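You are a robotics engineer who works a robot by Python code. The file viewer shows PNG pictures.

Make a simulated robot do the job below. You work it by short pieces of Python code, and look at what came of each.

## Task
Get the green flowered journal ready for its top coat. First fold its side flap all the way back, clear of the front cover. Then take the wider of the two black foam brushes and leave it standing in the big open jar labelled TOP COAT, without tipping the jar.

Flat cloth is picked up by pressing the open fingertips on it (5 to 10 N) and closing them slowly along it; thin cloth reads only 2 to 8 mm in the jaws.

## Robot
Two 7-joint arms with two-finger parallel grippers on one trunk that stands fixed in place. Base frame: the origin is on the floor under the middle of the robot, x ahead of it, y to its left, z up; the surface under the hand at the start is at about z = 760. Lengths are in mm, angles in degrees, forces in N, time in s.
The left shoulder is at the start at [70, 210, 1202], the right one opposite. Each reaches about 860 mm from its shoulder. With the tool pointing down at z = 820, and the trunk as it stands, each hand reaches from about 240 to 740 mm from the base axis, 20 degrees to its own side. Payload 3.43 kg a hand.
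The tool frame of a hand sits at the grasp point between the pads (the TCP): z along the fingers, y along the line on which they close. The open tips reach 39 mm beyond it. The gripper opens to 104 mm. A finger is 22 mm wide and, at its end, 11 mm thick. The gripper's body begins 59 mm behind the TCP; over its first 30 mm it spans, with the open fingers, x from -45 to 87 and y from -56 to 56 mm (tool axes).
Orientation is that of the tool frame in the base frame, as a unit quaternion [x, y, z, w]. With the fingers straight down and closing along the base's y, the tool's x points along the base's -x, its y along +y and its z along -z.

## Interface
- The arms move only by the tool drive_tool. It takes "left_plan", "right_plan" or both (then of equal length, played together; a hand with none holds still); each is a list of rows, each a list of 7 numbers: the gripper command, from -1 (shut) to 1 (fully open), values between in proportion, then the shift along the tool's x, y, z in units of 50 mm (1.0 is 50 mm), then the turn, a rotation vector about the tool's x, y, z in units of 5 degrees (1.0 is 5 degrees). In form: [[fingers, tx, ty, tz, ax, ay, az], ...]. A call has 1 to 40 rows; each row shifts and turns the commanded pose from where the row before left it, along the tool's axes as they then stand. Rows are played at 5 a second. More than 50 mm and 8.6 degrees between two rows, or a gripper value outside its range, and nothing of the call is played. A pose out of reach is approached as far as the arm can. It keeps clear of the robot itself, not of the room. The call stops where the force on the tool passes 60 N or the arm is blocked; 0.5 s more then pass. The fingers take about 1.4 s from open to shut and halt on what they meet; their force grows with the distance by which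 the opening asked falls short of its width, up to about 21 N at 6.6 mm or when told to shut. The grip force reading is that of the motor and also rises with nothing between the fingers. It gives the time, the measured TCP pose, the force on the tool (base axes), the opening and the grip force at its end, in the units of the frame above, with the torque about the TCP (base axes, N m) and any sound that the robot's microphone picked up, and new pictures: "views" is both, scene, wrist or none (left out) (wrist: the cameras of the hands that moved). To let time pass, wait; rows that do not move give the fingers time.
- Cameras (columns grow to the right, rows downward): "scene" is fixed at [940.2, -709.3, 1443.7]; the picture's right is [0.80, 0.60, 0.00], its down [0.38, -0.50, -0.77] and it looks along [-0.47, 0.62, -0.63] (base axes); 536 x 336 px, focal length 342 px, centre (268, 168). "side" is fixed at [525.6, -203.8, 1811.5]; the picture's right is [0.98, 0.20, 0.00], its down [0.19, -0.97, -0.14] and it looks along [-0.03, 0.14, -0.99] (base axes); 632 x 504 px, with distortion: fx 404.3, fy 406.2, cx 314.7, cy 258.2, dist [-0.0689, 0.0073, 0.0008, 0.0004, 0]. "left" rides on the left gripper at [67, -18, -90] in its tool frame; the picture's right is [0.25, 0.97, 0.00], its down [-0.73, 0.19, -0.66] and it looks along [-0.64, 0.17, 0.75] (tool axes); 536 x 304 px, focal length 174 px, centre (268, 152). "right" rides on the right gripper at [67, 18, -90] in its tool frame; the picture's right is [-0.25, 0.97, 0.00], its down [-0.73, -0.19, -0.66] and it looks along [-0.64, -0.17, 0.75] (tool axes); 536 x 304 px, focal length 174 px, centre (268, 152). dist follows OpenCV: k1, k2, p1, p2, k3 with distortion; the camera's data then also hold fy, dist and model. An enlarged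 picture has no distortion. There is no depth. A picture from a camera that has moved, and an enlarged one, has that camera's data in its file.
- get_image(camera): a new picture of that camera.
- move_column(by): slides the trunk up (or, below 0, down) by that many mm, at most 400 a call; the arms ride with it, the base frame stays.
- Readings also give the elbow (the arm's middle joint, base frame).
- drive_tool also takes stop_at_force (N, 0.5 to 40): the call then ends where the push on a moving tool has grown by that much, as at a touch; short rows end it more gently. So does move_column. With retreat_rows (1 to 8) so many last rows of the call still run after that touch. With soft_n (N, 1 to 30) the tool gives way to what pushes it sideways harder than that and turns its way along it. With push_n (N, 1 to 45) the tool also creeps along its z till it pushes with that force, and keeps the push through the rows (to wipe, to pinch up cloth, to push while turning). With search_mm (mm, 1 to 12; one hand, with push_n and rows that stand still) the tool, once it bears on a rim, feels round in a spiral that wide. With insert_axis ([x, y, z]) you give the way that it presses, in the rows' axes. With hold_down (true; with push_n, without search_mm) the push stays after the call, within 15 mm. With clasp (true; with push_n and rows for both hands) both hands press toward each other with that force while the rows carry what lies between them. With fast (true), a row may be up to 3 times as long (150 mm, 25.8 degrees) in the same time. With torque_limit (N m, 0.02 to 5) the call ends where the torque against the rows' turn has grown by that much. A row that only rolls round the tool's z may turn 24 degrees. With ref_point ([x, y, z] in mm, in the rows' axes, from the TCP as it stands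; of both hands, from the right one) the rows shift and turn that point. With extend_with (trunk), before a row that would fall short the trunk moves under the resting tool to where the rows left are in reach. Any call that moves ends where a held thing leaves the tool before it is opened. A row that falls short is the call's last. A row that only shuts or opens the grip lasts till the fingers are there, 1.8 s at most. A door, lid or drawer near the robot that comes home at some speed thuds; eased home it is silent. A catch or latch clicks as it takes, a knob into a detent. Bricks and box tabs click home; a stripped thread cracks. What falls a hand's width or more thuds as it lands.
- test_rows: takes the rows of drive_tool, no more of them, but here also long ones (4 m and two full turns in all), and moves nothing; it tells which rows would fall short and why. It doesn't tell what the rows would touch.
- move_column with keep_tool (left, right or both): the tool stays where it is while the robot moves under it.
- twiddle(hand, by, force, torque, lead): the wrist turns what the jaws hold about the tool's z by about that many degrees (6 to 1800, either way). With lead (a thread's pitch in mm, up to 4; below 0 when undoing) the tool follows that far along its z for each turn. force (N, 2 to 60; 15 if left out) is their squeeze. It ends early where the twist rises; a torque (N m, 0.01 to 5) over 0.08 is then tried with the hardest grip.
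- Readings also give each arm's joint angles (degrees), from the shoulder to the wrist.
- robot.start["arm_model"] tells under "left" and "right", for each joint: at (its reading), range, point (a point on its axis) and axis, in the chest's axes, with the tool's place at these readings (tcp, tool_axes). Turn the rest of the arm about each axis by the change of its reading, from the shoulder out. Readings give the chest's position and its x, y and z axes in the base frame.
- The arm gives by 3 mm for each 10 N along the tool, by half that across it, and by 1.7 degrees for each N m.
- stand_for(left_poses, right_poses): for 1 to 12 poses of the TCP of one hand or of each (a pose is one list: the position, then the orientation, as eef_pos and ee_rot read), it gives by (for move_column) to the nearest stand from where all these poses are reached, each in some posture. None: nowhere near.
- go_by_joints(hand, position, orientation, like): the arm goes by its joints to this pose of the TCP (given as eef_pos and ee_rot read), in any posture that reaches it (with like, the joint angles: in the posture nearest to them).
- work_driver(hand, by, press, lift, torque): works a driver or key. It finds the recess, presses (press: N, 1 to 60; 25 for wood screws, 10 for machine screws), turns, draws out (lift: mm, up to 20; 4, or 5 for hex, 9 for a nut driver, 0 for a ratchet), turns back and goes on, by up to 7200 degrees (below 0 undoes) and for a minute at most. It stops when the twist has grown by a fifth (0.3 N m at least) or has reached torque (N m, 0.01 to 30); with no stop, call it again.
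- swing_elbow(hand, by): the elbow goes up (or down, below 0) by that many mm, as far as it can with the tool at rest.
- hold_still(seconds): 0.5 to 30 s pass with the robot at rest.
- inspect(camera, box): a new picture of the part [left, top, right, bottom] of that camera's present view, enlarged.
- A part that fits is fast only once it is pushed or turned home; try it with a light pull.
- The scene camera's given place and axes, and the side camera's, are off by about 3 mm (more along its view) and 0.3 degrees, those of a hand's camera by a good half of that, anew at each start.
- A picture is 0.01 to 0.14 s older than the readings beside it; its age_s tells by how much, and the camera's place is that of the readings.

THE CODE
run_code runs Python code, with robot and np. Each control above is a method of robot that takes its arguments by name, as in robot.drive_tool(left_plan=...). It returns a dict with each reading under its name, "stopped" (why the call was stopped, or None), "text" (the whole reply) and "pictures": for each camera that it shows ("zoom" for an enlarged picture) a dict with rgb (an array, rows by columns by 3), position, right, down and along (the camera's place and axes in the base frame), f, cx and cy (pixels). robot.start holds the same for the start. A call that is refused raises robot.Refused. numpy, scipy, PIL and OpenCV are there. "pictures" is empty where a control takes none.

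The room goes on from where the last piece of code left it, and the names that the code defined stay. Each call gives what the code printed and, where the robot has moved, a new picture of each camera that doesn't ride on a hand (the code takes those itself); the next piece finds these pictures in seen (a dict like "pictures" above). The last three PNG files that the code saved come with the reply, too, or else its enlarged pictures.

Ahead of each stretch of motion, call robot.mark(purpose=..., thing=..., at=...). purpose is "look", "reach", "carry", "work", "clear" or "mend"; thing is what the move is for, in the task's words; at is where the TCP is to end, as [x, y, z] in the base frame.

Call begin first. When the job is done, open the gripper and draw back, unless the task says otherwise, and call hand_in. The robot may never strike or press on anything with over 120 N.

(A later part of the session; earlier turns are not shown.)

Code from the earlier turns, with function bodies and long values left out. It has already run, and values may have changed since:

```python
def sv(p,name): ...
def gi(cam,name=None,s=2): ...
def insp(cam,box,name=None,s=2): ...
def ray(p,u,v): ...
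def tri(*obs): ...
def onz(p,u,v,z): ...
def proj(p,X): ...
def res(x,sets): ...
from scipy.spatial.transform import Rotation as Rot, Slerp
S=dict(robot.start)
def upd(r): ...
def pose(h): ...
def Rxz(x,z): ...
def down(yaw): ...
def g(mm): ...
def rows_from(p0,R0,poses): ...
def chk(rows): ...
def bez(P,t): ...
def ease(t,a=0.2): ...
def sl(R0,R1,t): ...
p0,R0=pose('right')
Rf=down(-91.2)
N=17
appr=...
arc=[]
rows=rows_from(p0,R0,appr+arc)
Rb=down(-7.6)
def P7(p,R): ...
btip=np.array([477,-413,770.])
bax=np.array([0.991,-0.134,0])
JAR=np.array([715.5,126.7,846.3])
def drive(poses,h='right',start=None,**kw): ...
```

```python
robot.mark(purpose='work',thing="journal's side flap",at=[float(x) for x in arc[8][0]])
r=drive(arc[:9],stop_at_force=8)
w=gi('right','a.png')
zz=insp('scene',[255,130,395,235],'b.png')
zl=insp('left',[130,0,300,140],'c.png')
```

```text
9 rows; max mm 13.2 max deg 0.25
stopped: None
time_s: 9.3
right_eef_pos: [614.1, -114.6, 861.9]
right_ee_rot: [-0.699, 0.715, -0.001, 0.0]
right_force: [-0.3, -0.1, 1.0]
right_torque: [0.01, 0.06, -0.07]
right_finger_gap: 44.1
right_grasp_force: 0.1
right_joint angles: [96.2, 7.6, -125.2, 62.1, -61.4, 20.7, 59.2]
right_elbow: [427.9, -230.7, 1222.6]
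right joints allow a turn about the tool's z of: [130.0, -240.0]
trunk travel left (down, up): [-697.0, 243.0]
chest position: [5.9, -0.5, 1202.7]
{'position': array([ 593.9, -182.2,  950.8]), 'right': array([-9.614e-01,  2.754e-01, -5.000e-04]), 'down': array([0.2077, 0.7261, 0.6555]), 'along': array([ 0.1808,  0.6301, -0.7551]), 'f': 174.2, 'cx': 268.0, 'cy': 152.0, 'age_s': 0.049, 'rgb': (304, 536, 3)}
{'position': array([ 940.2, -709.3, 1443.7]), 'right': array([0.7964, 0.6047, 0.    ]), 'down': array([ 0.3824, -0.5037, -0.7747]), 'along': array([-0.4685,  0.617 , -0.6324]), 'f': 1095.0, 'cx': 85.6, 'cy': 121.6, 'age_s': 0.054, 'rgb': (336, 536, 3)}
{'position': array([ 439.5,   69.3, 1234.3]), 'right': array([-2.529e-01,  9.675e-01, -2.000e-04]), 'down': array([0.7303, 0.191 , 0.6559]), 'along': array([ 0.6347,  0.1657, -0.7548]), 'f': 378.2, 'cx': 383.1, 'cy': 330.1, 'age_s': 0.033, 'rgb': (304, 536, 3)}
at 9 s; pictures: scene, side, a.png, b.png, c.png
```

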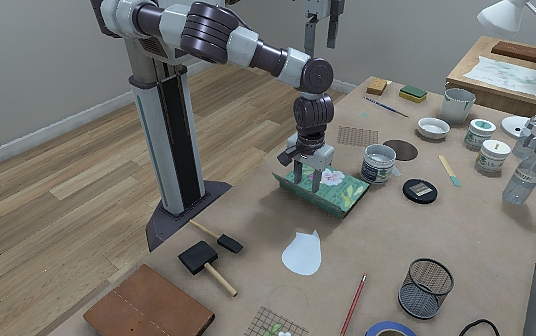

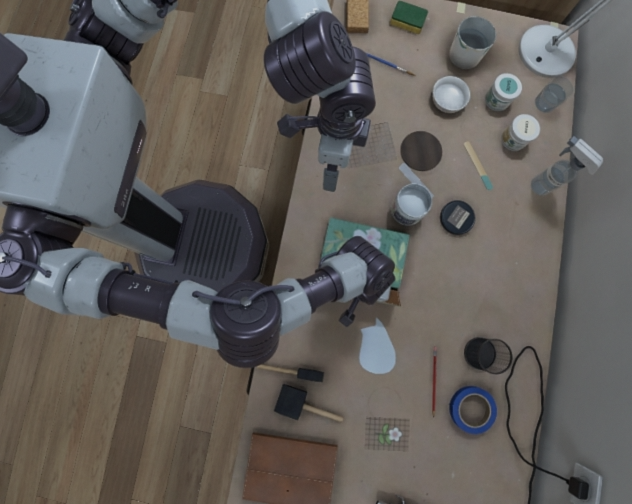

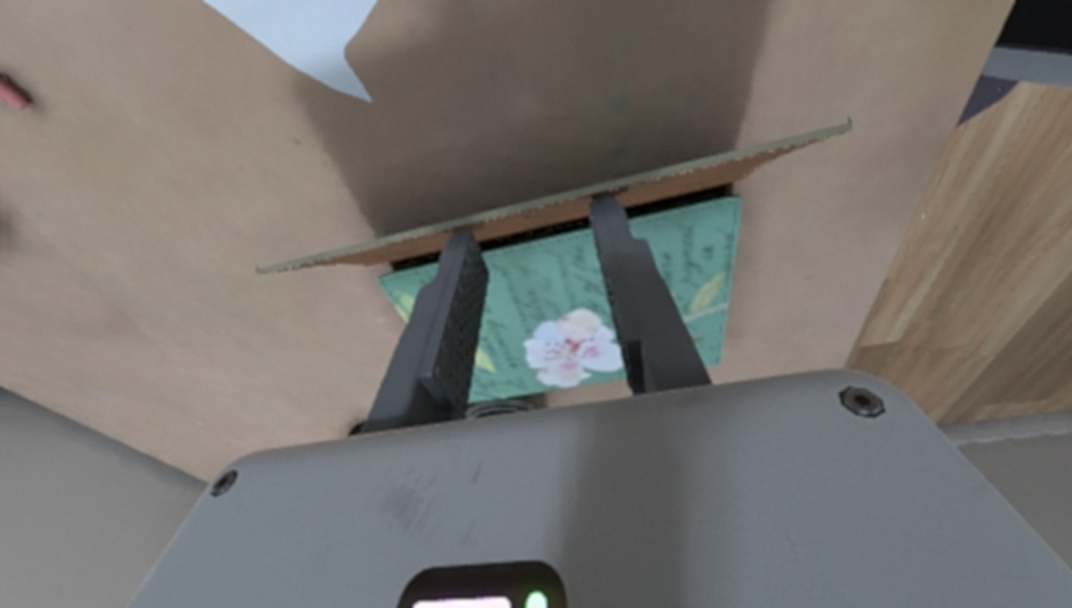

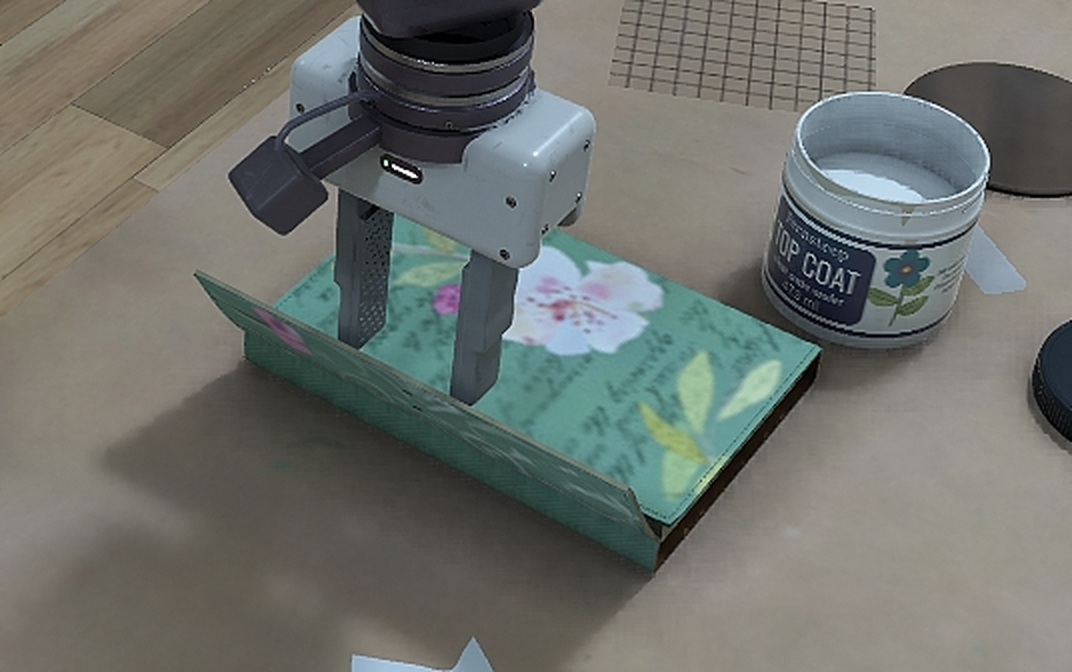

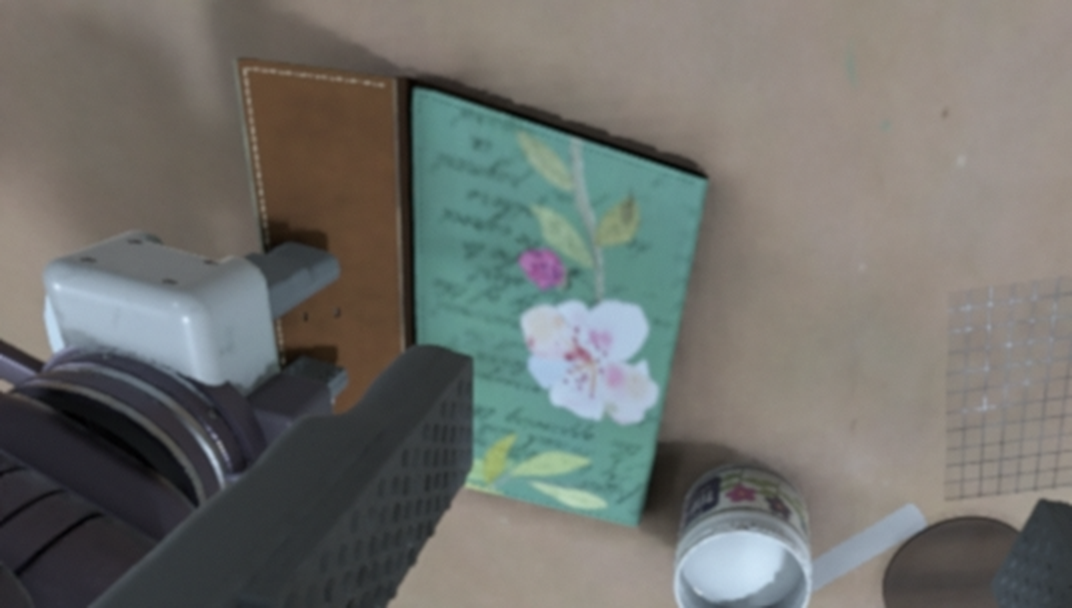

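```python
print(tri((zz,195/2,271/2),(w,850/2,122/2),(zl,237/2,59/2)), tri((zz,630/2,487/2),(w,257/2,270/2)))
arc2=[]
for th in [130,140,150,160,170,180,188]:
    t=np.radians(th);arc2.append(([614,-97+60*np.cos(t)+11,781+48*np.sin(t)+39],Rf,g(44)))
print(arc2[-1][0])
robot.mark(purpose='work',thing="journal's side flap",at=[float(x) for x in arc2[-1][0]])
r=drive(arc2,stop_at_force=5)
w=gi('right','a.png')
zz=insp('scene',[250,145,390,250],'b.png')
zl=insp('left',[130,0,300,140],'c.png')
```

```text
(array([ 513.1, -132.7,  841.9]), [1.8, 1.7, 3.1]) (array([ 722.3, -134.1,  839.6]), [2.1, 2.1])
[614, np.float64(-145.4160841244942), np.float64(813.3196911539169)]
7 rows; max mm 11.2 max deg 0.15
stopped: stopped in row 7 (right hand): the force on the tool changed by as much as was asked; the commanded pose now lies on the row's line, as far along as the tool got
time_s: 12.5
right_eef_pos: [615.1, -146.3, 817.2]
right_ee_rot: [-0.699, 0.715, -0.001, -0.002]
right_force: [0.6, -0.2, 1.0]
right_torque: [-0.01, 0.01, 0.0]
right_finger_gap: 44.1
right_grasp_force: 0.0
right_joint angles: [91.4, 9.8, -126.8, 59.2, -58.1, 18.7, 55.7]
right_elbow: [423.7, -245.6, 1194.0]
right joints allow a turn about the tool's z of: [140.0, -240.0]
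trunk travel left (down, up): [-697.0, 243.0]
chest position: [5.7, -0.6, 1202.7]
stopped in row 7 (right hand): the force on the tool changed by as much as was asked; the commanded pose now lies on the row's line, as far along as the tool got
{'position': array([ 594.8, -213.2,  906.1]), 'right': array([-9.620e-01,  2.731e-01, -7.000e-04]), 'down': array([0.2061, 0.7277, 0.6542]), 'along': array([ 0.1791,  0.6292, -0.7563]), 'f': 174.2, 'cx': 268.0, 'cy': 152.0, 'age_s': 0.046, 'rgb': (304, 536, 3)}
{'position': array([ 940.2, -709.3, 1443.7]), 'right': array([0.7964, 0.6047, 0.    ]), 'down': array([ 0.3824, -0.5037, -0.7747]), 'along': array([-0.4685,  0.617 , -0.6324]), 'f': 1095.0, 'cx': 101.6, 'cy': 73.6, 'age_s': 0.051, 'rgb': (336, 536, 3)}
{'position': array([ 439.6,   69.3, 1234.1]), 'right': array([-0.253 ,  0.9675,  0.    ]), 'down': array([0.7305, 0.191 , 0.6557]), 'along': array([ 0.6344,  0.1659, -0.755 ]), 'f': 378.2, 'cx': 383.1, 'cy': 330.1, 'age_s': 0.03, 'rgb': (304, 536, 3)}
at 13 s; pictures: scene, side, a.png, b.png, c.png
```

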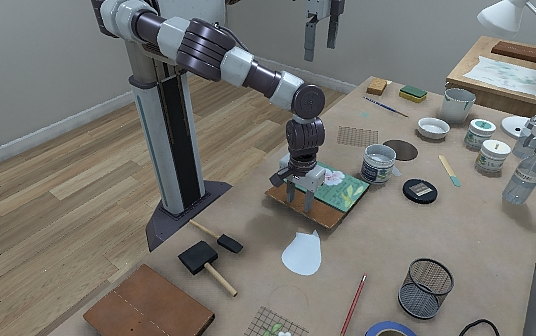

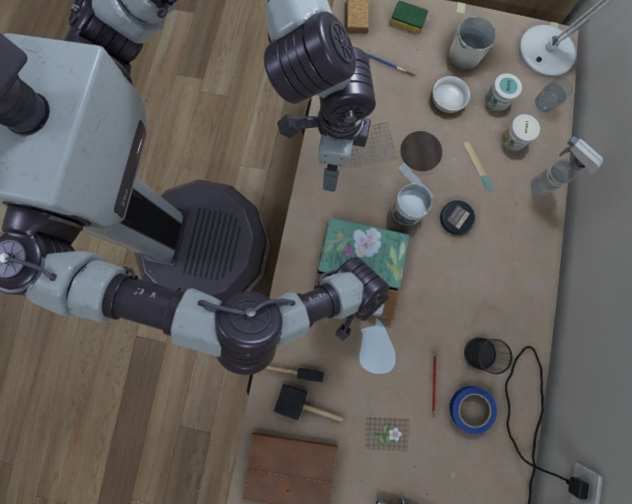

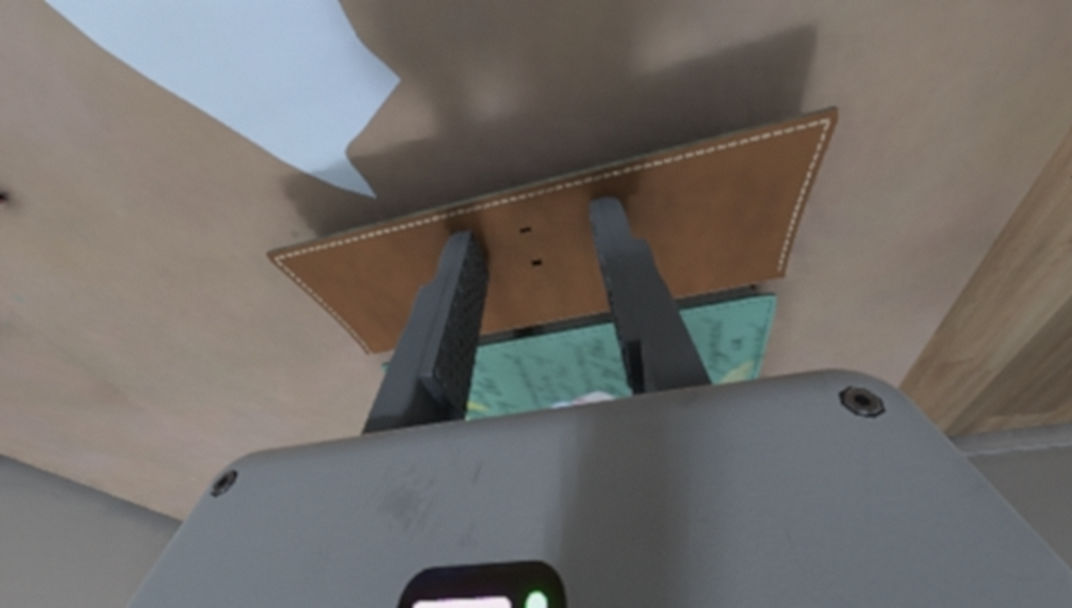

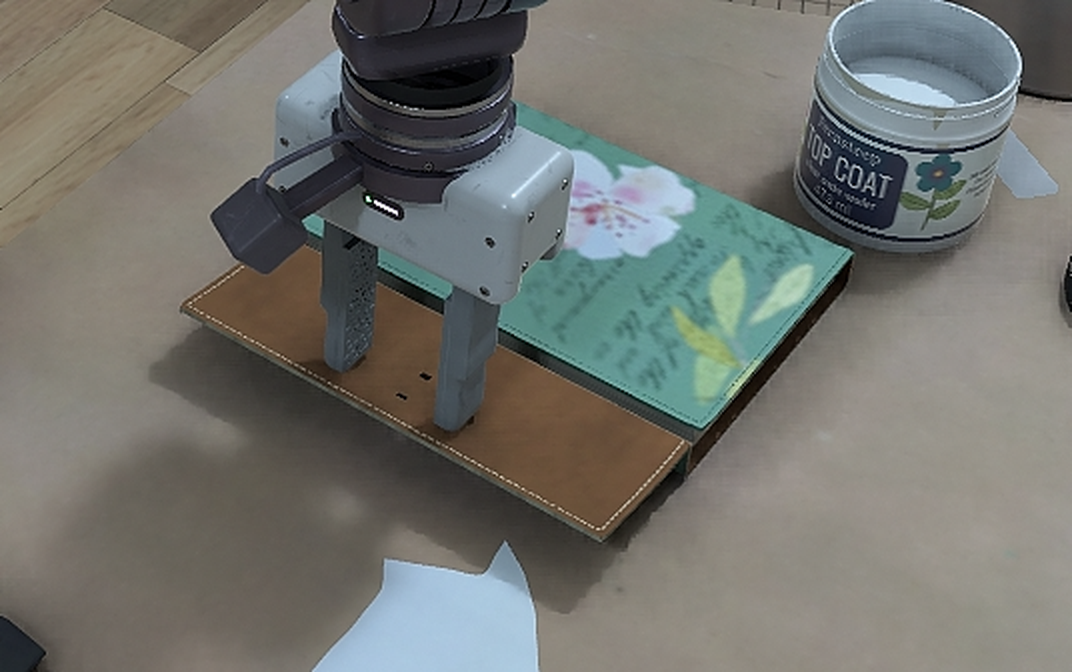

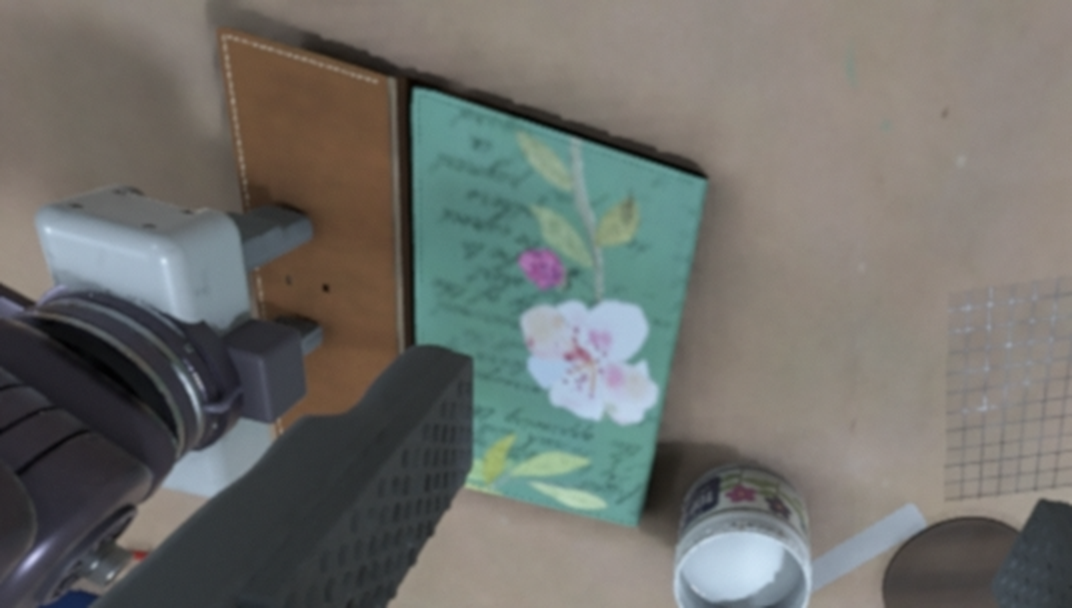

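```python
print(tri((zz,181/2,306/2),(w,836/2,110/2),(zl,220/2,30/2)), tri((zz,603/2,537/2),(w,268/2,254/2)), tri((zz,691/2,443/2),(w,367/2,354/2)))
p,R=pose('right')
robot.mark(purpose='clear',thing="journal's side flap",at=[610,-175,875])
r=drive([(bez([p,p+[0,0,35],[610,-175,875]],t),Rf,g(44)) for t in [0.12,0.4,0.75,1]])
w=gi('right','a.png')
zz=insp('scene',[250,145,390,250],'b.png')
zl=insp('left',[130,0,300,140],'c.png')
```

```text
(array([ 513.2, -165.3,  789.5]), [1.6, 1.8, 2.9]) (array([ 722.2, -166.9,  785.8]), [1.8, 1.8]) (array([724.9, -96. , 779.8]), [1.9, 1.9])
4 rows; max mm 22.8 max deg 0.27
stopped: None
time_s: 13.7
right_eef_pos: [608.7, -175.7, 875.7]
right_ee_rot: [-0.699, 0.715, -0.001, 0.0]
right_force: [0.0, 0.1, 0.0]
right_torque: [0.0, 0.03, -0.02]
right_finger_gap: 44.1
right_grasp_force: 0.1
right_joint angles: [98.4, 16.2, -124.3, 68.2, -62.5, 18.6, 55.4]
right_elbow: [415.9, -283.8, 1235.8]
right joints allow a turn about the tool's z of: [130.0, -240.0]
trunk travel left (down, up): [-697.0, 243.0]
chest position: [6.0, -1.0, 1200.9]
{'position': array([ 589.5, -242.3,  963.2]), 'right': array([-0.9616,  0.2746, -0.0011]), 'down': array([0.2066, 0.7257, 0.6564]), 'along': array([ 0.181 ,  0.6309, -0.7544]), 'f': 174.2, 'cx': 268.0, 'cy': 152.0, 'age_s': 0.041, 'rgb': (304, 536, 3)}
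{'position': array([ 940.2, -709.3, 1443.7]), 'right': array([0.7964, 0.6047, 0.    ]), 'down': array([ 0.3824, -0.5037, -0.7747]), 'along': array([-0.4685,  0.617 , -0.6324]), 'f': 1095.0, 'cx': 101.6, 'cy': 73.6, 'age_s': 0.042, 'rgb': (336, 536, 3)}
{'position': array([ 439.5,   69. , 1234.4]), 'right': array([-2.528e-01,  9.675e-01,  1.000e-04]), 'down': array([0.7303, 0.1907, 0.656 ]), 'along': array([ 0.6346,  0.1658, -0.7548]), 'f': 378.2, 'cx': 383.1, 'cy': 330.1, 'age_s': 0.022, 'rgb': (304, 536, 3)}
at 14 s; pictures: scene, side, a.png, b.png, c.png
```

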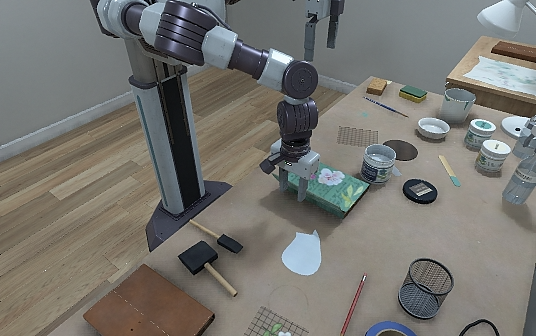

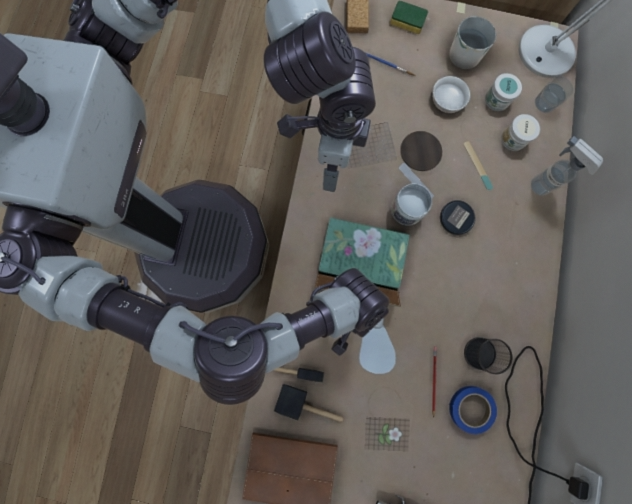

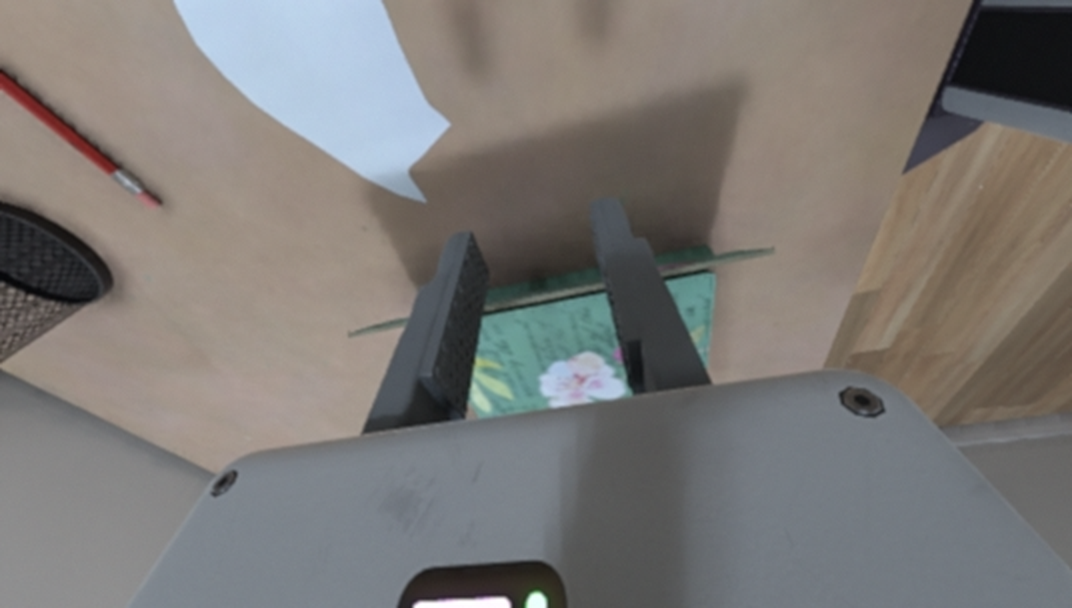

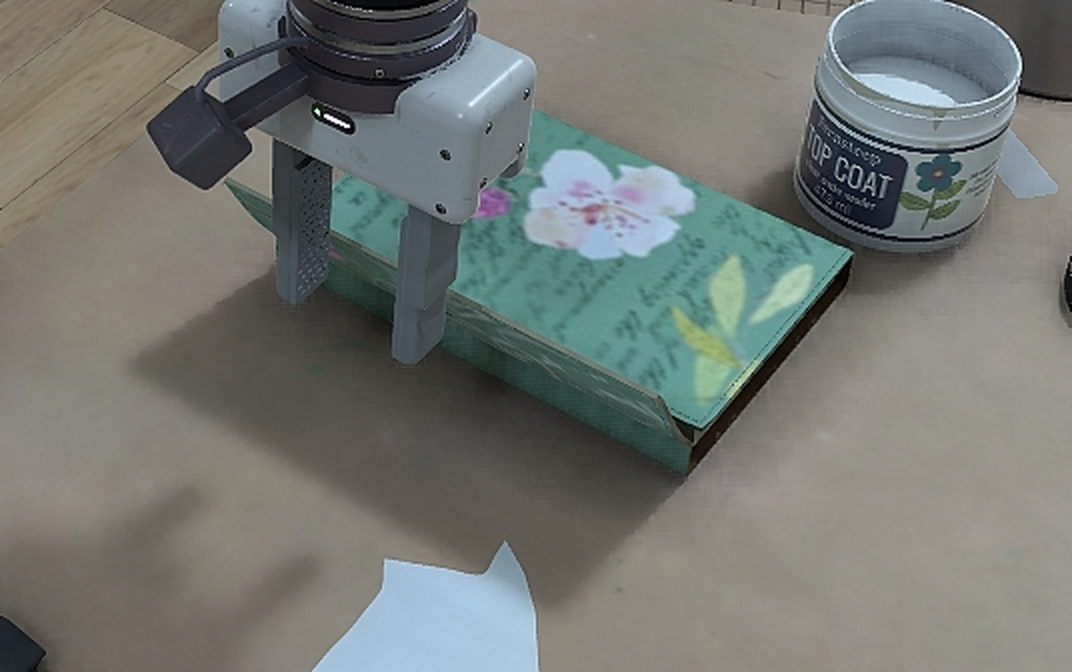

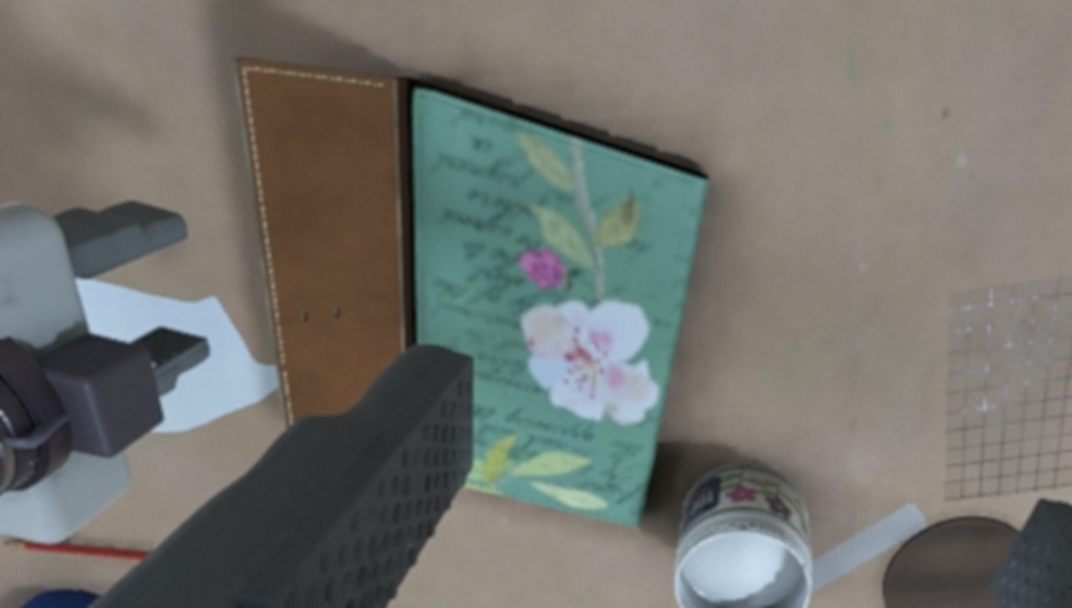

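```python
print(tri((zz,224/2,180/2),(w,774/2,249/2),(zl,237/2,59/2)), tri((zz,660/2,394/2),(w,349/2,334/2)))
zz0=zz
r=robot.inspect(camera='scene',box=[250,145,390,250]);print(r['text'])
zz=r['pictures']['zoom']
print(np.abs(zz['rgb'].astype(float)-zz0['rgb']).mean())
za=insp('scene',[315,190,375,228],'a.png')
zb=insp('side',[305,255,415,325],'b.png')
zc=insp('right',[310,95,410,160],'c.png')
```

```text
(array([ 513. , -135.9,  838.2]), [3.7, 3.3, 2.0]) (array([ 722.4, -137.6,  837.2]), [4.8, 4.8])
3.20 times; it has an f, cx and cy of its own
1.253657308694622
{'position': array([ 940.2, -709.3, 1443.7]), 'right': array([0.7964, 0.6047, 0.    ]), 'down': array([ 0.3824, -0.5037, -0.7747]), 'along': array([-0.4685,  0.617 , -0.6324]), 'f': 3025.5, 'cx': -412.8, 'cy': -194.5, 'age_s': 0.042, 'rgb': (336, 536, 3)}
{'position': array([ 525.6, -203.8, 1811.5]), 'right': array([0.9807, 0.1953, 0.    ]), 'down': array([ 0.1932, -0.9704, -0.1448]), 'along': array([-0.0283,  0.1421, -0.9895]), 'f': 2309.9, 'cx': 55.4, 'cy': 70.2, 'age_s': 0.033, 'rgb': (504, 632, 3)}
{'position': array([ 589.4, -242.2,  963.1]), 'right': array([-9.615e-01,  2.749e-01, -8.000e-04]), 'down': array([0.2071, 0.7261, 0.6558]), 'along': array([ 0.1809,  0.6303, -0.755 ]), 'f': 814.6, 'cx': -162.3, 'cy': 266.6, 'age_s': 0.037, 'rgb': (304, 536, 3)}
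at 14 s; pictures: a.png, b.png, c.png
```

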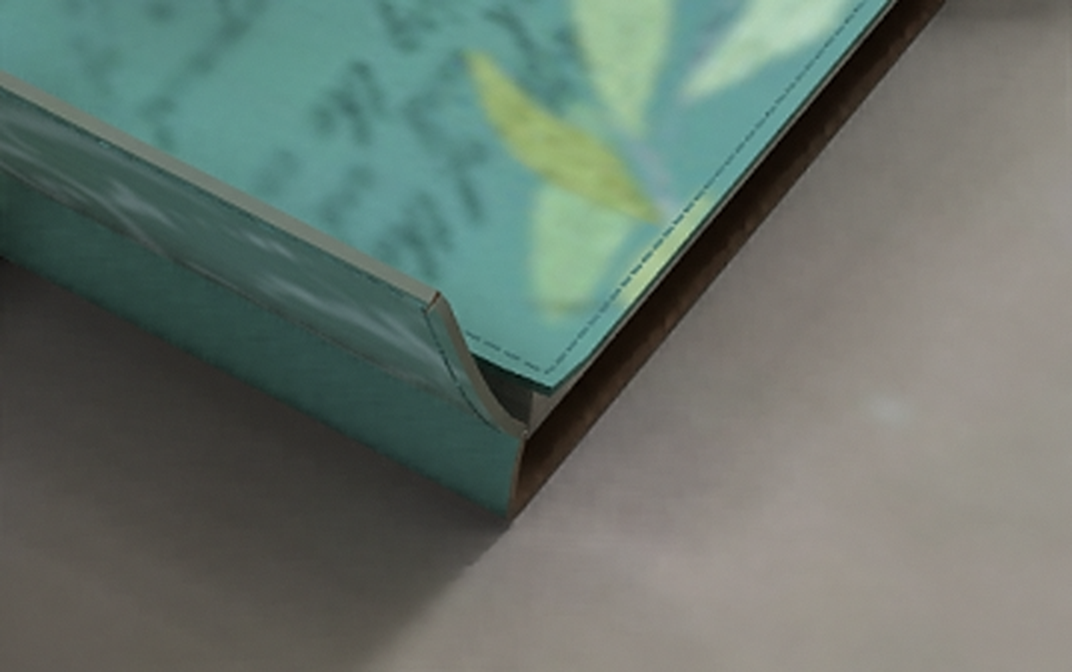

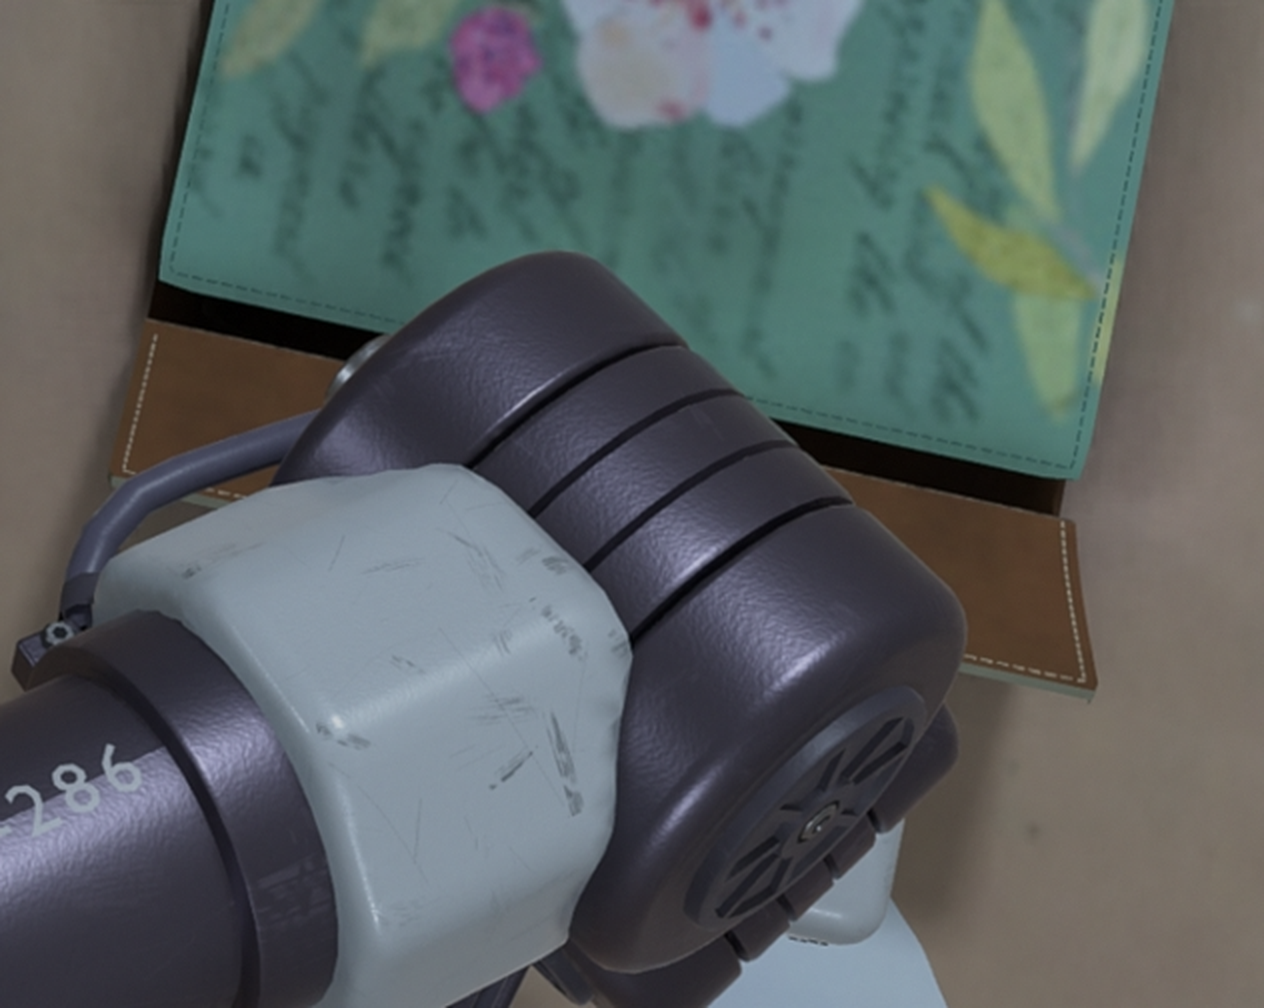

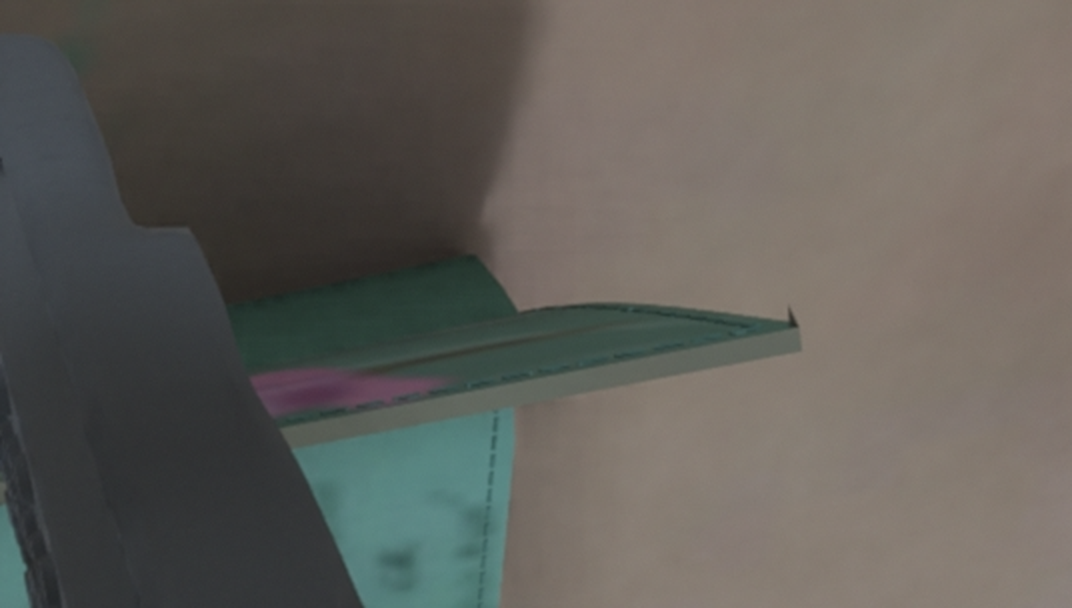

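```python
print(S['time_s'])
r=robot.hold_still(seconds=2);upd(r);print(r['time_s'])
za2=insp('scene',[315,190,375,228],'a.png')
zc2=insp('right',[310,95,410,160],'c.png')
print(tri((za,437/2,293/2),(zb,1096/2,689/2)),tri((za,527/2,435/2),(zb,1074/2,520/2)))
```

```text
13.7
16.5
{'position': array([ 940.2, -709.3, 1443.7]), 'right': array([0.7964, 0.6047, 0.    ]), 'down': array([ 0.3824, -0.5037, -0.7747]), 'along': array([-0.4685,  0.617 , -0.6324]), 'f': 3025.5, 'cx': -412.8, 'cy': -194.5, 'age_s': 0.04, 'rgb': (336, 536, 3)}
{'position': array([ 589.4, -242.1,  963.1]), 'right': array([-9.615e-01,  2.749e-01, -9.000e-04]), 'down': array([0.207 , 0.7261, 0.6558]), 'along': array([ 0.1809,  0.6303, -0.7549]), 'f': 814.6, 'cx': -162.3, 'cy': 266.6, 'age_s': 0.035, 'rgb': (304, 536, 3)}
(array([ 722.8, -137.2,  842.8]), [1.3, 1.3]) (array([724.8, -96.8, 781.1]), [1.8, 1.8])
at 16 s; pictures: scene, side, a.png, c.png
```

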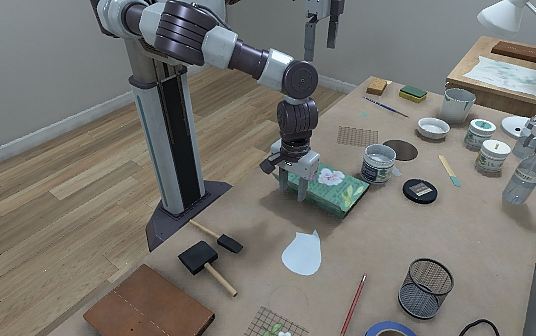

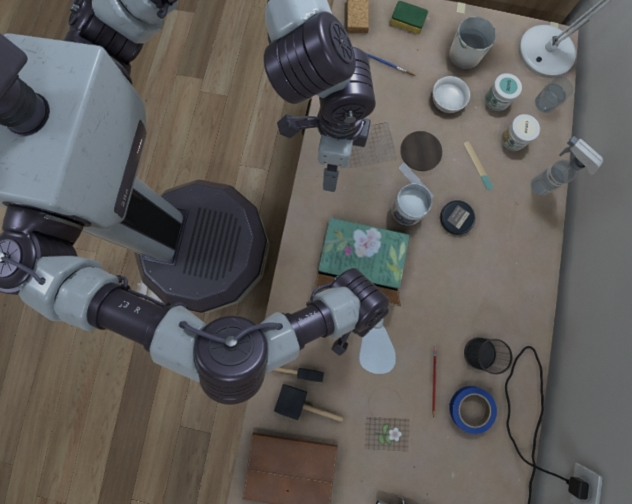

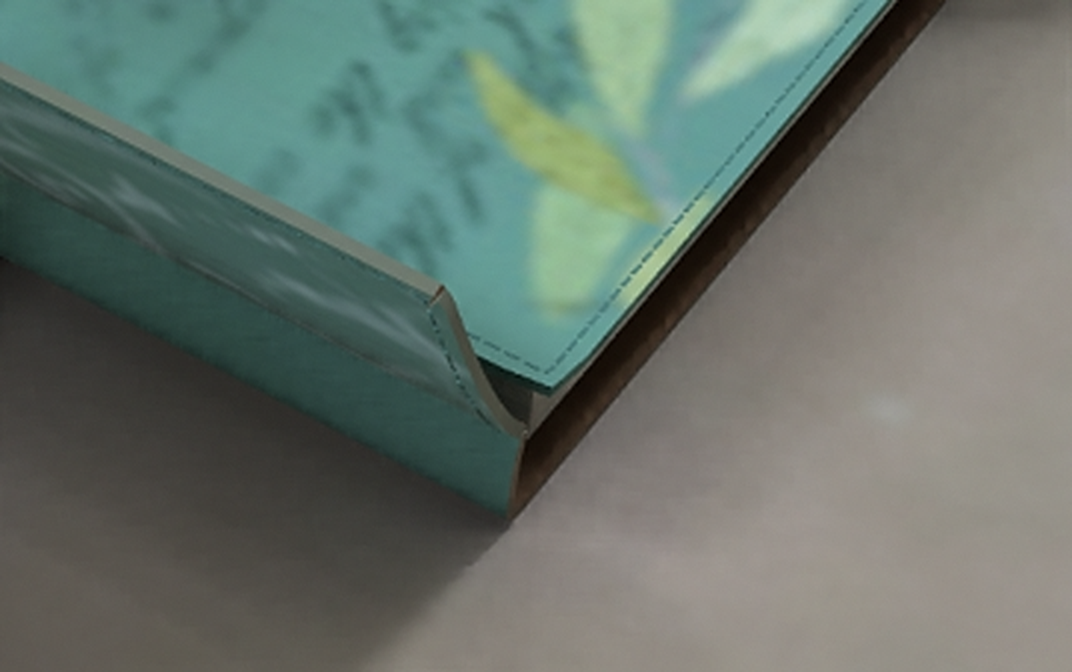

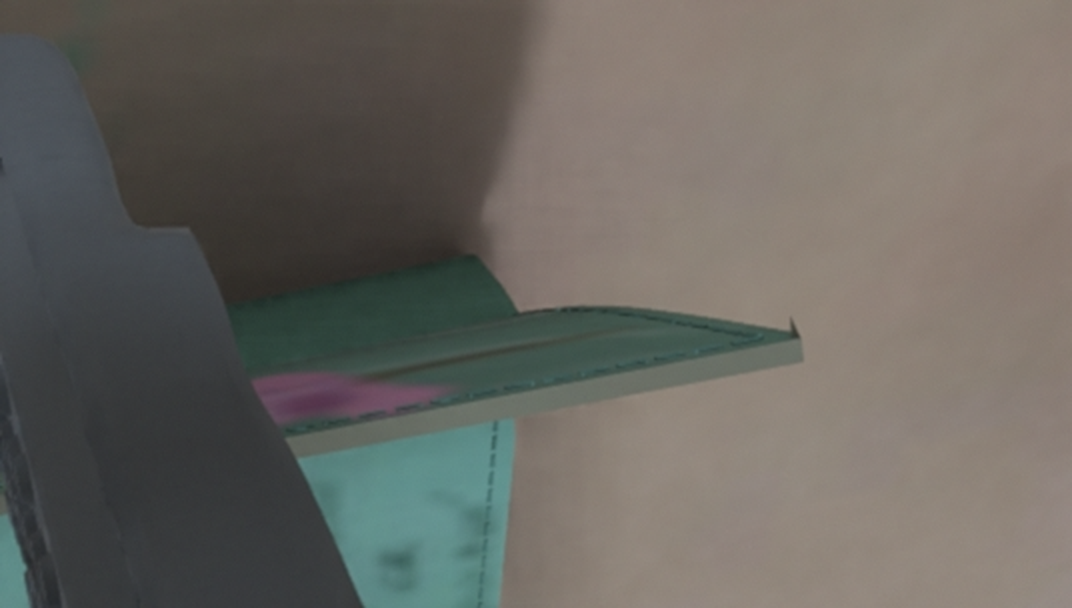

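```python
def edge(p):
    im=p['rgb'].astype(float);col=im[150:270,215:235].mean(axis=1);sgn=col[:,1]-col[:,0]
    d=np.gradient(col[:,1]+sgn);i=np.argmax(d);return 150+i+(d[i-1]-d[i+1])/(2*(d[i-1]-2*d[i]+d[i+1]))
print(edge(zc),edge(zc2))
r=robot.hold_still(seconds=3);upd(r);print(r['time_s'])
zc3=insp('right',[310,95,410,160],'c.png');print(edge(zc3))
```

```text
209.1728971962617 214.17924528301887
19.5
{'position': array([ 589.4, -242.1,  963.1]), 'right': array([-9.615e-01,  2.749e-01, -9.000e-04]), 'down': array([0.207 , 0.7261, 0.6558]), 'along': array([ 0.1809,  0.6303, -0.7549]), 'f': 814.6, 'cx': -162.3, 'cy': 266.6, 'age_s': 0.032, 'rgb': (304, 536, 3)}
214.36324786324786
at 19 s; pictures: scene, side, c.png
```

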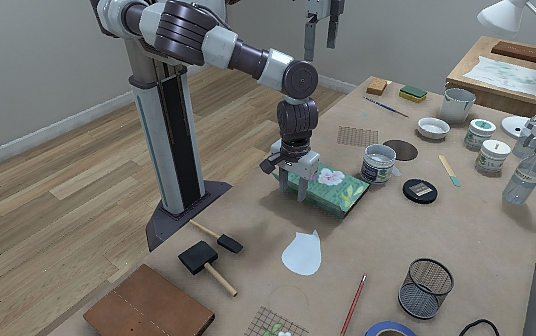

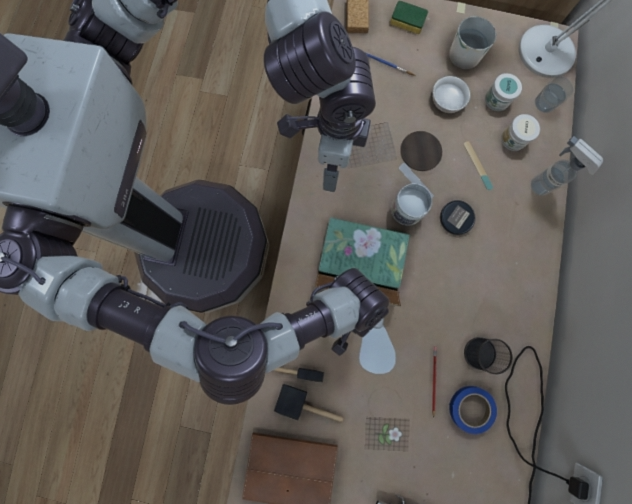

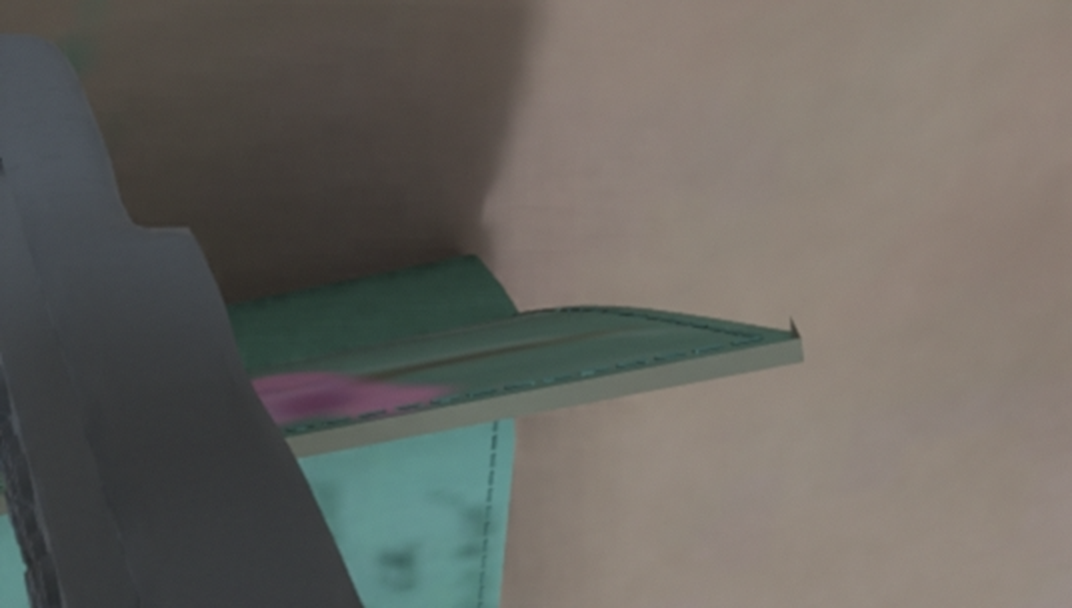

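```python
print('free force',S['right_force'],S['right_torque'])
p,R=pose('right')
robot.mark(purpose='mend',thing="journal's side flap",at=[614,-143,814])
ps=[([610,-172,887],Rf,g(44)),([611,-158,896],Rf,g(44)),([613,-138,896],Rf,g(44)),([614,-121,888],Rf,g(44)),([614,-116,875],Rf,g(44)),([614,-117,863],Rf,g(44))]
for th in [130,142,154,166]:
    t=np.radians(th);ps.append(([614,-97+58*np.cos(t)+11,781+48*np.sin(t)+39],Rf,g(44)))
r=drive(ps)
ps=[([614,-143,z],Rf,g(44)) for z in [827,823,820,818,816,814,812,810,808,806]]
r=drive(ps,stop_at_force=6)
r=robot.hold_still(seconds=3);upd(r);print(r['right_force'],r['right_torque'],r['right_eef_pos'])
w=gi('right','a.png')
zz=insp('scene',[250,145,390,250],'b.png')
za3=insp('scene',[305,195,365,233],'c.png')
```

```text
free force [-0.1, 0.6, 0.3] [0.03, 0.01, -0.01]
10 rows; max mm 20.1 max deg 0.19
stopped: None
time_s: 22.0
right_eef_pos: [613.4, -142.1, 830.3]
right_ee_rot: [-0.699, 0.715, 0.004, 0.0]
right_force: [-0.3, -0.2, 1.1]
right_torque: [0.01, -0.03, -0.01]
right_finger_gap: 44.1
right_grasp_force: 0.1
right_joint angles: [92.7, 10.1, -126.1, 60.3, -58.9, 19.3, 56.1]
right_elbow: [425.4, -247.5, 1202.7]
right joints allow a turn about the tool's z of: [140.0, -240.0]
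trunk travel left (down, up): [-697.0, 243.0]
chest position: [5.4, 1.0, 1203.6]
10 rows; max mm 4.0 max deg 0.47
stopped: stopped in row 9 (right hand): the force on the tool changed by as much as was asked; the commanded pose now lies on the row's line, as far along as the tool got
time_s: 24.3
right_eef_pos: [615.9, -142.0, 816.4]
right_ee_rot: [-0.702, 0.712, 0.0, 0.0]
right_force: [-0.8, 0.1, 4.1]
right_torque: [-0.04, 0.07, 0.0]
right_finger_gap: 44.1
right_grasp_force: 0.0
right_joint angles: [91.0, 9.1, -126.8, 57.9, -58.2, 19.1, 54.9]
right_elbow: [424.9, -241.2, 1192.5]
right joints allow a turn about the tool's z of: [140.0, -240.0]
trunk travel left (down, up): [-699.0, 241.0]
chest position: [4.5, -0.1, 1204.2]
stopped in row 9 (right hand): the force on the tool changed by as much as was asked; the commanded pose now lies on the row's line, as far along as the tool got
[-0.7, 0.4, 2.8] [-0.05, 0.04, 0.04] [616.0, -142.0, 816.4]
{'position': array([ 597.8, -209.8,  907.3]), 'right': array([-9.633e-01,  2.682e-01,  5.000e-04]), 'down': array([0.2029, 0.7278, 0.655 ]), 'along': array([ 0.1754,  0.6312, -0.7555]), 'f': 174.2, 'cx': 268.0, 'cy': 152.0, 'age_s': 0.051, 'rgb': (304, 536, 3)}
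{'position': array([ 940.2, -709.3, 1443.7]), 'right': array([0.7964, 0.6047, 0.    ]), 'down': array([ 0.3824, -0.5037, -0.7747]), 'along': array([-0.4685,  0.617 , -0.6324]), 'f': 1095.0, 'cx': 101.6, 'cy': 73.6, 'age_s': 0.056, 'rgb': (336, 536, 3)}
{'position': array([ 940.2, -709.3, 1443.7]), 'right': array([0.7964, 0.6047, 0.    ]), 'down': array([ 0.3824, -0.5037, -0.7747]), 'along': array([-0.4685,  0.617 , -0.6324]), 'f': 3025.5, 'cx': -324.4, 'cy': -238.7, 'age_s': 0.056, 'rgb': (336, 536, 3)}
at 27 s; pictures: scene, side, a.png, b.png, c.png
```

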